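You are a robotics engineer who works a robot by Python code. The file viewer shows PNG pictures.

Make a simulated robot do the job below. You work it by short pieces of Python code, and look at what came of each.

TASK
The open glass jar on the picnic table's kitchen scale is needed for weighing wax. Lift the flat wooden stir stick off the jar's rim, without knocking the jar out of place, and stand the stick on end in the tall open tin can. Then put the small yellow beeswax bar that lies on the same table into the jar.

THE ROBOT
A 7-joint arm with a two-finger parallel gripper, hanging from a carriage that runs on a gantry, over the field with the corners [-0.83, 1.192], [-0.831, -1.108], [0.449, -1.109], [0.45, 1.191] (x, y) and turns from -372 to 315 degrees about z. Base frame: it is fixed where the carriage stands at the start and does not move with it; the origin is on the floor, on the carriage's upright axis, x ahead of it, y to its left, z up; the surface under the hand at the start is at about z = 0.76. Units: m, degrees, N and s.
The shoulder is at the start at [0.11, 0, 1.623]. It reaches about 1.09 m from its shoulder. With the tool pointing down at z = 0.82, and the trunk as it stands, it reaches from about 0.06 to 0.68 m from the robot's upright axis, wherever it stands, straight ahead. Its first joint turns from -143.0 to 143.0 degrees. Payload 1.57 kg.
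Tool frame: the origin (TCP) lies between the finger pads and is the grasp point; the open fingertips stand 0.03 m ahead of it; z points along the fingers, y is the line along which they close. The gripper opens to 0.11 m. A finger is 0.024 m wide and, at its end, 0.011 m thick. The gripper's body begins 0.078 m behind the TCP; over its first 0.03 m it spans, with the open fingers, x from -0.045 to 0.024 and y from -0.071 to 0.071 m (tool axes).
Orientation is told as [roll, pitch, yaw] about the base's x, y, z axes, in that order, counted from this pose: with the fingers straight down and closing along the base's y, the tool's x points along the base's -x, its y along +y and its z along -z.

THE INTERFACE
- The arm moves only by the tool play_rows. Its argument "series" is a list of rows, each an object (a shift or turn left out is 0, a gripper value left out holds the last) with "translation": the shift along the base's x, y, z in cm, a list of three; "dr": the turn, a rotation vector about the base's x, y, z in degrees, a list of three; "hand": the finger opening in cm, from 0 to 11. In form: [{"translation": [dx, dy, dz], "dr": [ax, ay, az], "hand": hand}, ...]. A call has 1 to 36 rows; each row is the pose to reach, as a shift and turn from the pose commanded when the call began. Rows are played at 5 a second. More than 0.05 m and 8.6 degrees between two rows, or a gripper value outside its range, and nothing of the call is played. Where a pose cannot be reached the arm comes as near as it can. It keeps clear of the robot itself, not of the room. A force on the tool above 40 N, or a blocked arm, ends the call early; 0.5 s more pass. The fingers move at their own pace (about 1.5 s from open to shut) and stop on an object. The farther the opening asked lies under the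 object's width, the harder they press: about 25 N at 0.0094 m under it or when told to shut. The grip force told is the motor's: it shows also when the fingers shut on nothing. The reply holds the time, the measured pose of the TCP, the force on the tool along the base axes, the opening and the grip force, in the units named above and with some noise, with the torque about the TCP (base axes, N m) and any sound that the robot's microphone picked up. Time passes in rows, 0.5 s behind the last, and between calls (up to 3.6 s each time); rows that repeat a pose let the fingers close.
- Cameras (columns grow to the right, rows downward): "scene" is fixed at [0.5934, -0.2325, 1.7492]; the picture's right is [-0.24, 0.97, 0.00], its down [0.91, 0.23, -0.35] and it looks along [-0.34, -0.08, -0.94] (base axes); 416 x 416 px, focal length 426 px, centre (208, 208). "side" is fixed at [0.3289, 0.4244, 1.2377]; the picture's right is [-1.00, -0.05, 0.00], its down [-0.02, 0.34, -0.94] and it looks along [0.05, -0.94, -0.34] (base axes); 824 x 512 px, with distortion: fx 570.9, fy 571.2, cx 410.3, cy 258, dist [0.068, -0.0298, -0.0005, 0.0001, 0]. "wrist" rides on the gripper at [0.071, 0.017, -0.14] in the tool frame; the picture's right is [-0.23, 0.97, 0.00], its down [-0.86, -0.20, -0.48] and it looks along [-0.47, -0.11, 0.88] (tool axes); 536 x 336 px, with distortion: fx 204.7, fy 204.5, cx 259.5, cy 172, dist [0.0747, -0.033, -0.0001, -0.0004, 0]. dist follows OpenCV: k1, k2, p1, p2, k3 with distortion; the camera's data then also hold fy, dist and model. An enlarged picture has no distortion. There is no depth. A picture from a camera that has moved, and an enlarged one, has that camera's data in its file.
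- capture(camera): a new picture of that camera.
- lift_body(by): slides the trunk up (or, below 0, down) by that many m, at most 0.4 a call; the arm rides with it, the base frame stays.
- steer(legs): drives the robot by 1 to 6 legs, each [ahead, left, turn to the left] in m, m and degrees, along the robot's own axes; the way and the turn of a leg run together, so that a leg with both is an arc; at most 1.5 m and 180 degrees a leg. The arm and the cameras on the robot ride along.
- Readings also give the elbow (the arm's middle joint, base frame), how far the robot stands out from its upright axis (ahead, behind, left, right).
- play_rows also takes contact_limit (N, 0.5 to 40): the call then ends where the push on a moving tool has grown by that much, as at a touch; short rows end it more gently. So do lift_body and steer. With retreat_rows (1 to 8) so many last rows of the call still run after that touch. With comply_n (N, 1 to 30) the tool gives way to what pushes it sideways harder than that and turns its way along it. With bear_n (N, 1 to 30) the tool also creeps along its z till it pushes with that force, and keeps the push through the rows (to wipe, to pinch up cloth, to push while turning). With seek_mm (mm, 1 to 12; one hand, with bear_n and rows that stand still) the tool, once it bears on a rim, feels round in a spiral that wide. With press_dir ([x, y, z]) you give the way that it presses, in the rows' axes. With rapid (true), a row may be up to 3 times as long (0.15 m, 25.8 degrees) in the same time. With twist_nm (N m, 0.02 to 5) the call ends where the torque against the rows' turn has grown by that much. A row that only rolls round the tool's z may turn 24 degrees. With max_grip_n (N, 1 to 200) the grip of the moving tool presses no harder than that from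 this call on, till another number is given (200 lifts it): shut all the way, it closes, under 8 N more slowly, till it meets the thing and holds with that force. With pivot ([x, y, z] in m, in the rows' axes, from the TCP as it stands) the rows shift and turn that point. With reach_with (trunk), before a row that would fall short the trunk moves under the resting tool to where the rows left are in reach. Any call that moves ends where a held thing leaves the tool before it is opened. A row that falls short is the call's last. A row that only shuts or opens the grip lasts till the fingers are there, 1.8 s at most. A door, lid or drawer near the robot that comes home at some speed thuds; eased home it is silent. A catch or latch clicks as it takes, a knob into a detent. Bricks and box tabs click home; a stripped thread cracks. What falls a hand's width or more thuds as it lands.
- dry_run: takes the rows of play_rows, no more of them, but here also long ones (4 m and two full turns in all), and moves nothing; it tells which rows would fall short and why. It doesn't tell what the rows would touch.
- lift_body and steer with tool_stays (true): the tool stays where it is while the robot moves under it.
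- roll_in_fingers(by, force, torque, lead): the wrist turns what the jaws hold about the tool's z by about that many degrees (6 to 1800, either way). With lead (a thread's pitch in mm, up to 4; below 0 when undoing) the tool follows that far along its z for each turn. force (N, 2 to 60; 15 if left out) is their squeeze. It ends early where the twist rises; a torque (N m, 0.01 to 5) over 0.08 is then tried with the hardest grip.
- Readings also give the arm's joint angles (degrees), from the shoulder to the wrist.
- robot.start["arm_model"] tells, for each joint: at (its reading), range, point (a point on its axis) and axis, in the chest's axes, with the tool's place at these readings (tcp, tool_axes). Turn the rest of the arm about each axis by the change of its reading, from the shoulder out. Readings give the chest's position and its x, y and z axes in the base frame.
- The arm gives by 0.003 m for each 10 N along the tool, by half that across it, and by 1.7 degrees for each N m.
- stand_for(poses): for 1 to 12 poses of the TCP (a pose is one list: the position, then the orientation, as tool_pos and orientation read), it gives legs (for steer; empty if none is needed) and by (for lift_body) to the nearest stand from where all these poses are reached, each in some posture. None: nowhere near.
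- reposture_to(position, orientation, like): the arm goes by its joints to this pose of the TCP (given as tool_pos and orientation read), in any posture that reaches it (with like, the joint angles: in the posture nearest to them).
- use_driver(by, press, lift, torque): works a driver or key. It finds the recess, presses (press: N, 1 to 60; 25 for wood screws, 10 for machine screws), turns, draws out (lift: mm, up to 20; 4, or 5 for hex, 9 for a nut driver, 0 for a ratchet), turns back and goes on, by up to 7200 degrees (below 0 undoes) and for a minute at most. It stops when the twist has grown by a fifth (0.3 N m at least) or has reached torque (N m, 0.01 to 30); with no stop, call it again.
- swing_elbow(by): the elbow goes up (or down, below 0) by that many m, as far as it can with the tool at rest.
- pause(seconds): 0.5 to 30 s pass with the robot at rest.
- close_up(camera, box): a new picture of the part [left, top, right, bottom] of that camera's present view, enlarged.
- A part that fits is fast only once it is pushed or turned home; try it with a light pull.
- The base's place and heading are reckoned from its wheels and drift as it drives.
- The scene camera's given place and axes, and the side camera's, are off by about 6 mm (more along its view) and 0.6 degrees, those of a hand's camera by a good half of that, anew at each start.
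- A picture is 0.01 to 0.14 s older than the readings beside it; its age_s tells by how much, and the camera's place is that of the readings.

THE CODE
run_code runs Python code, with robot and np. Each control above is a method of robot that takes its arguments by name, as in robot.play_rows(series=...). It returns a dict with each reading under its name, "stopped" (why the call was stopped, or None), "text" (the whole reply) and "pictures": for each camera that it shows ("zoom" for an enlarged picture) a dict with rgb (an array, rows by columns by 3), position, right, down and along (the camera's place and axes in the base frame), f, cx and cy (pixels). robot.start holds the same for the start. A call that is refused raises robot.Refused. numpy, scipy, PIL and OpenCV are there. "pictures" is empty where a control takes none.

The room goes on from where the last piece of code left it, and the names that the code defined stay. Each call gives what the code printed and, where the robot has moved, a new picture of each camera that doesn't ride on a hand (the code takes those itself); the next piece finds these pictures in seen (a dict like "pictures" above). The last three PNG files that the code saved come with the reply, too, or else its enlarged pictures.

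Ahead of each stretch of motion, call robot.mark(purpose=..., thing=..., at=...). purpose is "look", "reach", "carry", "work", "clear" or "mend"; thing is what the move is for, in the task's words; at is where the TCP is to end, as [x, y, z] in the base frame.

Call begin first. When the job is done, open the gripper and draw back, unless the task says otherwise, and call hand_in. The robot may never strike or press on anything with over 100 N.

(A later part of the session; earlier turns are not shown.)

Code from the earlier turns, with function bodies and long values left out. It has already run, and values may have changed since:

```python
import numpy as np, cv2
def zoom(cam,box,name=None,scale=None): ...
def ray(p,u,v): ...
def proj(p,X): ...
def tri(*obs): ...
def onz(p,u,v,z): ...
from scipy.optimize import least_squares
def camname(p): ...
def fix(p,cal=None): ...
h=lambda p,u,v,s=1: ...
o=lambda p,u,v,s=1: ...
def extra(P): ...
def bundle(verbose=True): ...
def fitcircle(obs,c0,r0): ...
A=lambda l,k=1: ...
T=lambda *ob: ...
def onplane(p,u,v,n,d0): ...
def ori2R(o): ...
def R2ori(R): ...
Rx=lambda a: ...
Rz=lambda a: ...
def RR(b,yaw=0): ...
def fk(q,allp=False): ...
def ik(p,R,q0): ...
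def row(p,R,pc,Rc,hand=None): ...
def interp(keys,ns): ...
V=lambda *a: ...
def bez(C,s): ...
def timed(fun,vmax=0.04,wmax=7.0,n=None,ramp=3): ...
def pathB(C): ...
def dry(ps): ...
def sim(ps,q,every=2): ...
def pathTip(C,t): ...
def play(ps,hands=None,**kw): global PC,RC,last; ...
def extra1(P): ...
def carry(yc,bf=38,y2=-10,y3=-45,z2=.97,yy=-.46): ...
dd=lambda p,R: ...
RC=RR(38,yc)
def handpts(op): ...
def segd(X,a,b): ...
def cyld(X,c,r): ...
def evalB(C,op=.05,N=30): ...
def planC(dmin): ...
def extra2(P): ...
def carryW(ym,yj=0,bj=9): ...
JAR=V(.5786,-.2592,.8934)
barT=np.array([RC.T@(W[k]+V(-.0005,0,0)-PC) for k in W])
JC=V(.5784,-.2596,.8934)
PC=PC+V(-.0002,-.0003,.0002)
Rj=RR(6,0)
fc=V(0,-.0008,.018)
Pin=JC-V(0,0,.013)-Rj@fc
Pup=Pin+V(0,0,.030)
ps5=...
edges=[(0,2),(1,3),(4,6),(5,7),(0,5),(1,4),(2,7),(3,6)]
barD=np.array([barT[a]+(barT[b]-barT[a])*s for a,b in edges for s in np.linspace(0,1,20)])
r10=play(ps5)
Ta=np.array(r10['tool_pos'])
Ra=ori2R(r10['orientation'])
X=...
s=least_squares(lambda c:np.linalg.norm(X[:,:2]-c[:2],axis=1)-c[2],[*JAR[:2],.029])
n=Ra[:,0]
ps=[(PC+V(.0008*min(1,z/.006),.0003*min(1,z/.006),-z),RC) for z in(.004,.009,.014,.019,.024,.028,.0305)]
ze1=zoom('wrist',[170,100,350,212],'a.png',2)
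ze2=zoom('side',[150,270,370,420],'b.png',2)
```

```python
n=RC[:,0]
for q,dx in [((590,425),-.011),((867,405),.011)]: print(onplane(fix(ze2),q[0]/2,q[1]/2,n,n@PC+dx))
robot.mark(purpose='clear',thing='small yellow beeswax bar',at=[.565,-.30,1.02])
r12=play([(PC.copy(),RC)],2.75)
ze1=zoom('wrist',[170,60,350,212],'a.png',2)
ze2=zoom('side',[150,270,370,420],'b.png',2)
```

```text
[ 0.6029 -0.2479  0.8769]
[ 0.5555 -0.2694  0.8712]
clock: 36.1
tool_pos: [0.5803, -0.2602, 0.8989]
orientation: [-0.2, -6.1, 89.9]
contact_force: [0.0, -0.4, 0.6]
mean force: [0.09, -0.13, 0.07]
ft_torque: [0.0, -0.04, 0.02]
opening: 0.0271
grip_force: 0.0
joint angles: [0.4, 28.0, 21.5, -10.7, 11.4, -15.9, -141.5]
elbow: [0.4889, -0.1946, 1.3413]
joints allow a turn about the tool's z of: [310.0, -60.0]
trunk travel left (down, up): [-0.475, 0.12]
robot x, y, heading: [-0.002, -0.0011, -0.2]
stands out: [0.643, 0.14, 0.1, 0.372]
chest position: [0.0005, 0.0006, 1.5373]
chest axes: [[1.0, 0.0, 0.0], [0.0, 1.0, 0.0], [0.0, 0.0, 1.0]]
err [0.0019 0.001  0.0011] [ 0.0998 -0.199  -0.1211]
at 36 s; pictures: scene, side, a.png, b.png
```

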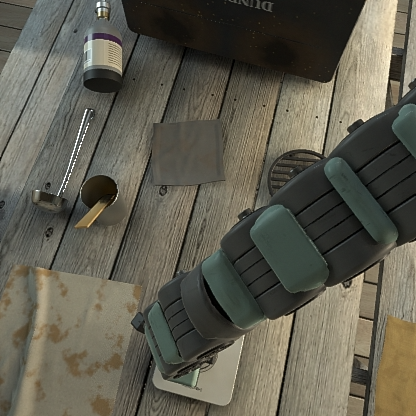

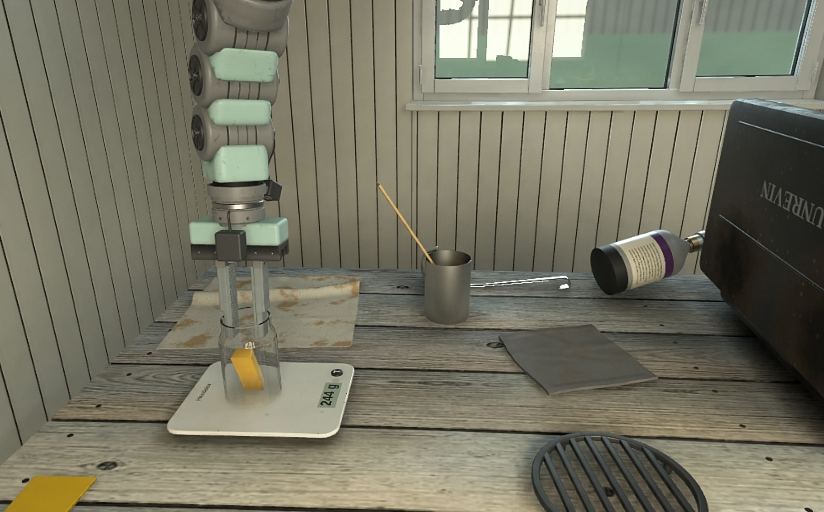

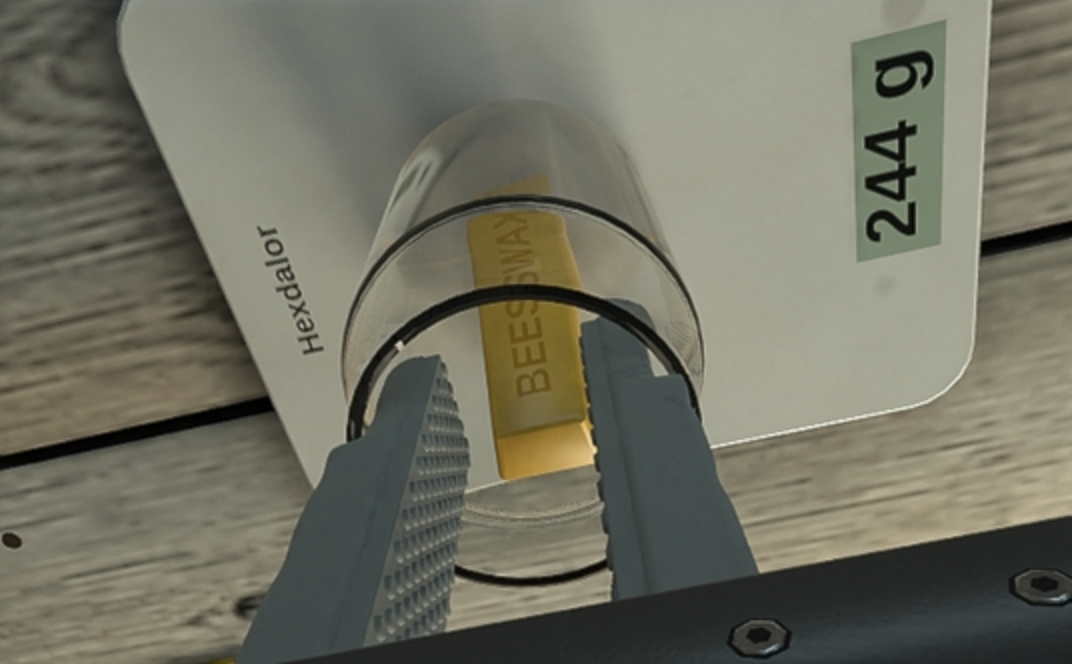

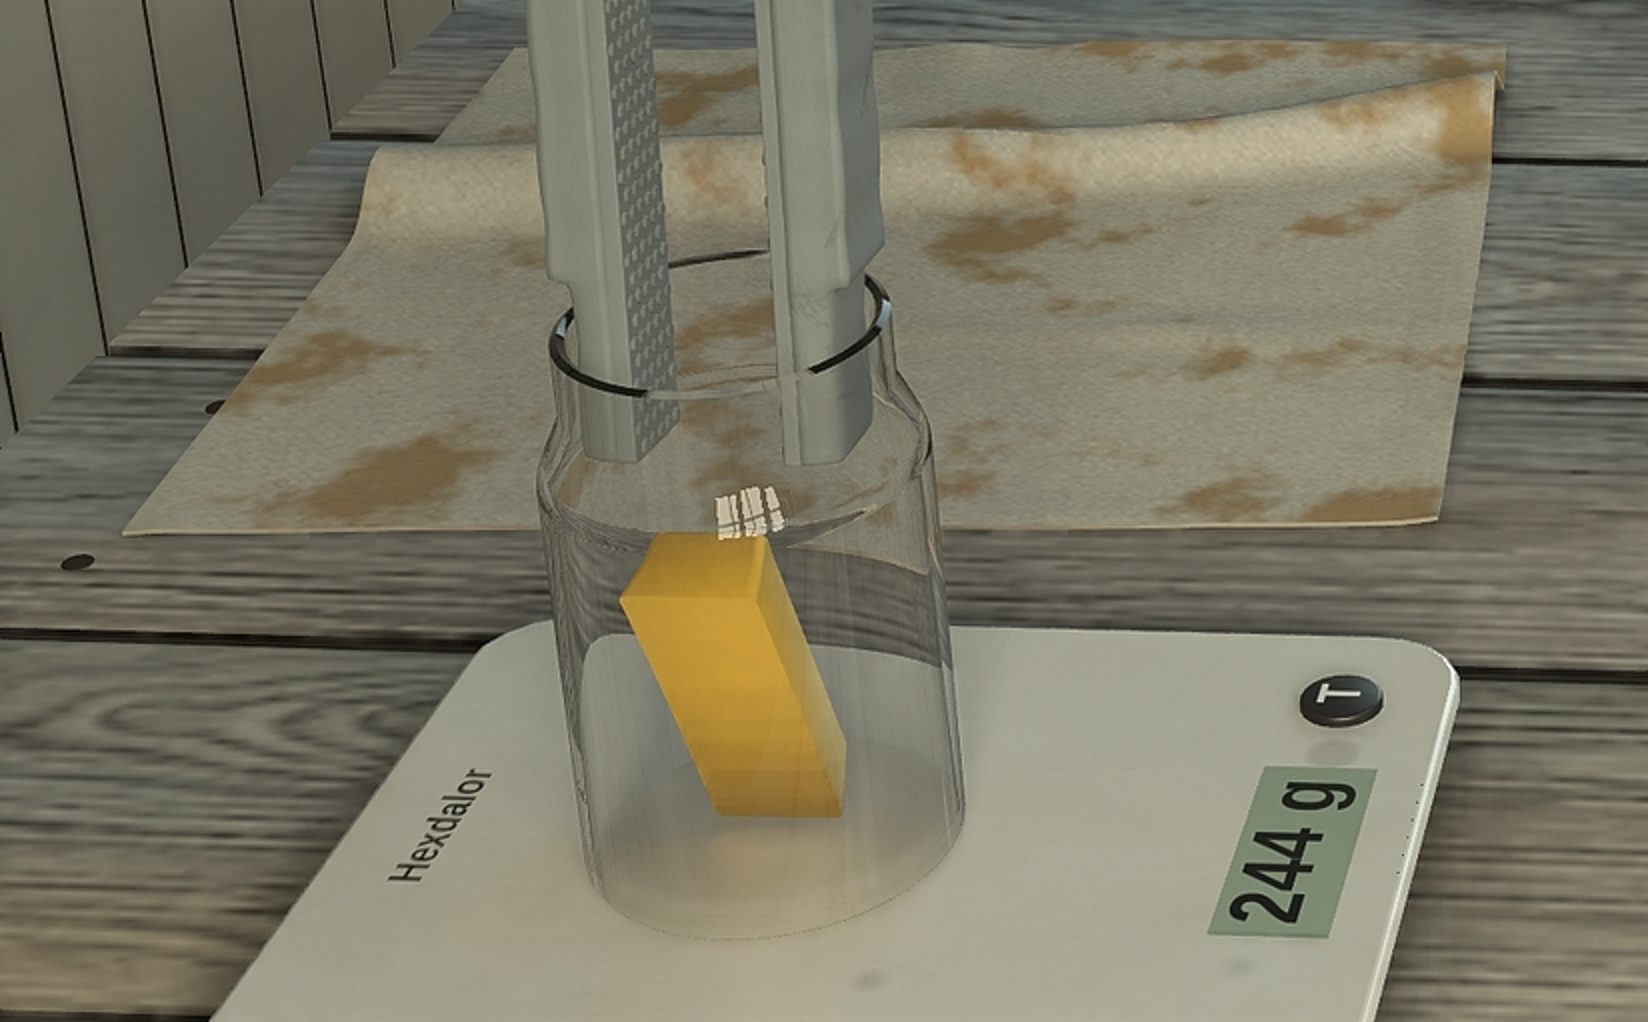

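```python
offs=[(-.0007,-.0002,.004),(-.0007,-.0005,.011),(-.0007,-.001,.021),(-.0007,-.0015,.035),(0,-.004,.055),(0,-.011,.08),(0,-.022,.105),(0,-.035,.126),(0,-.045,.139),(0,-.05,.145)]
ps=[(PC+V(*o_),RC) for o_ in offs]
d=dry(ps);print(d)
if d.startswith('every'):
    robot.mark(purpose='clear',thing='small yellow beeswax bar',at=ps[-1][0].tolist())
    r13=play(ps,[2.75]*5+[4.5,6.5,8,9,9])
    zf1=zoom('side',[150,270,370,420],'a.png',2)
    zf2=zoom('side',[330,130,570,330],'b.png')
```

```text
every row is in reach
clock: 39.0
tool_pos: [0.5798, -0.312, 1.0447]
orientation: [0.1, -6.1, 89.8]
contact_force: [-0.7, -0.8, -0.3]
ft_torque: [0.0, 0.01, 0.01]
opening: 0.0899
grip_force: 0.0
joint angles: [-7.6, 35.2, 33.1, -9.8, -12.4, -20.9, -140.9]
elbow: [0.4706, -0.2163, 1.4583]
joints allow a turn about the tool's z of: [310.0, -40.0]
trunk travel left (down, up): [-0.475, 0.12]
robot x, y, heading: [-0.002, -0.0011, -0.2]
stands out: [0.646, 0.14, 0.1, 0.423]
chest position: [-0.0004, 0.0, 1.5357]
chest axes: [[1.0, 0.0, 0.0], [0.0, 1.0, 0.0], [0.0, 0.0, 1.0]]
err [ 0.0014 -0.0008  0.0019] [ 0.1002  0.0993 -0.1895]
at 39 s; pictures: scene, side, a.png, b.png
```

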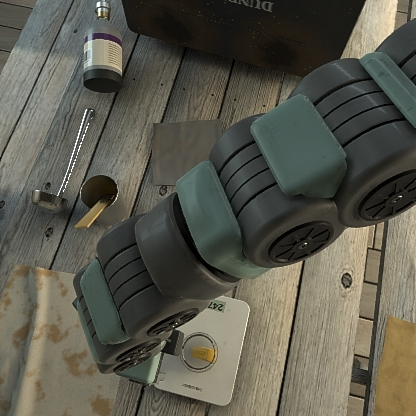

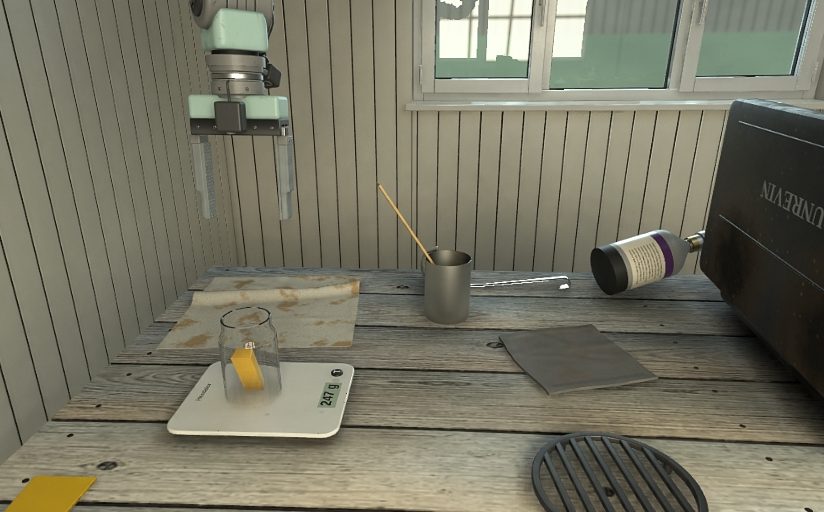

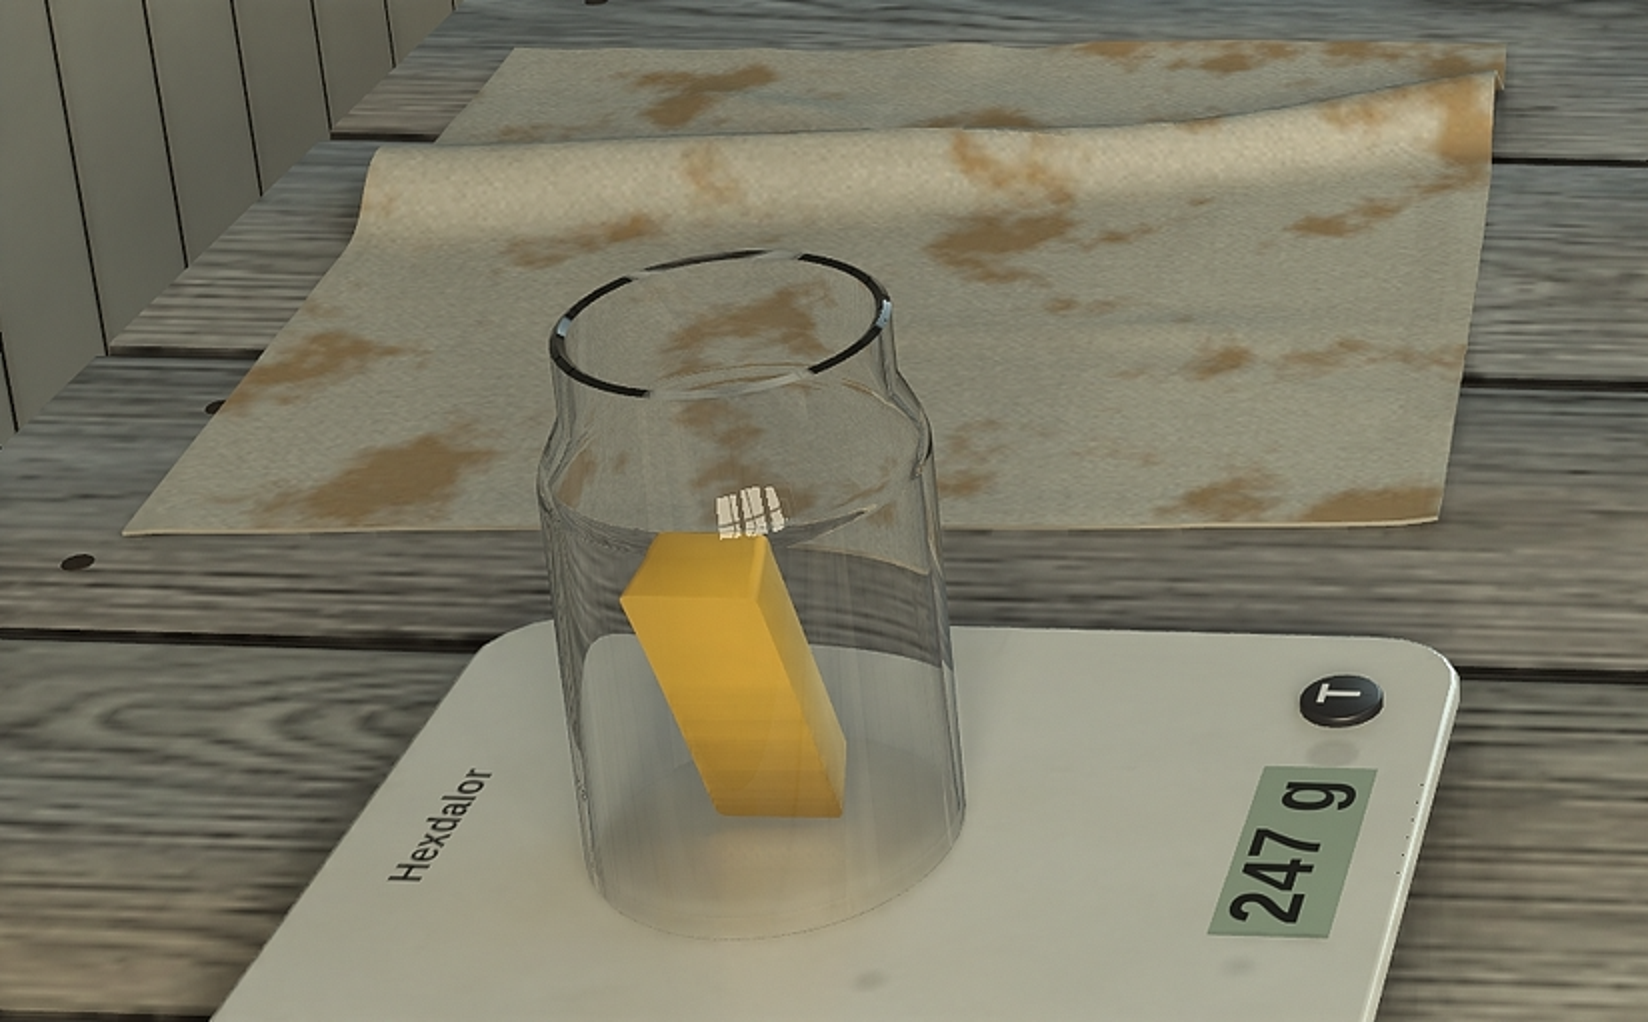

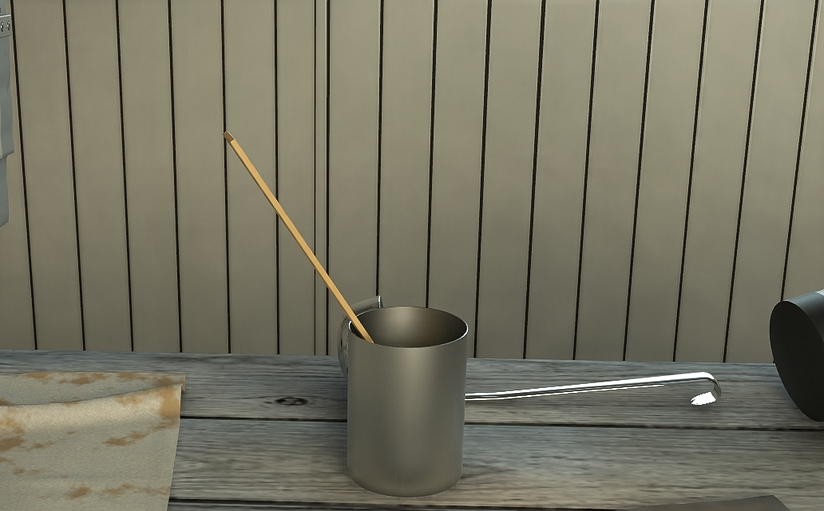

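Request:
hand_in()

```text
Handed in.
```

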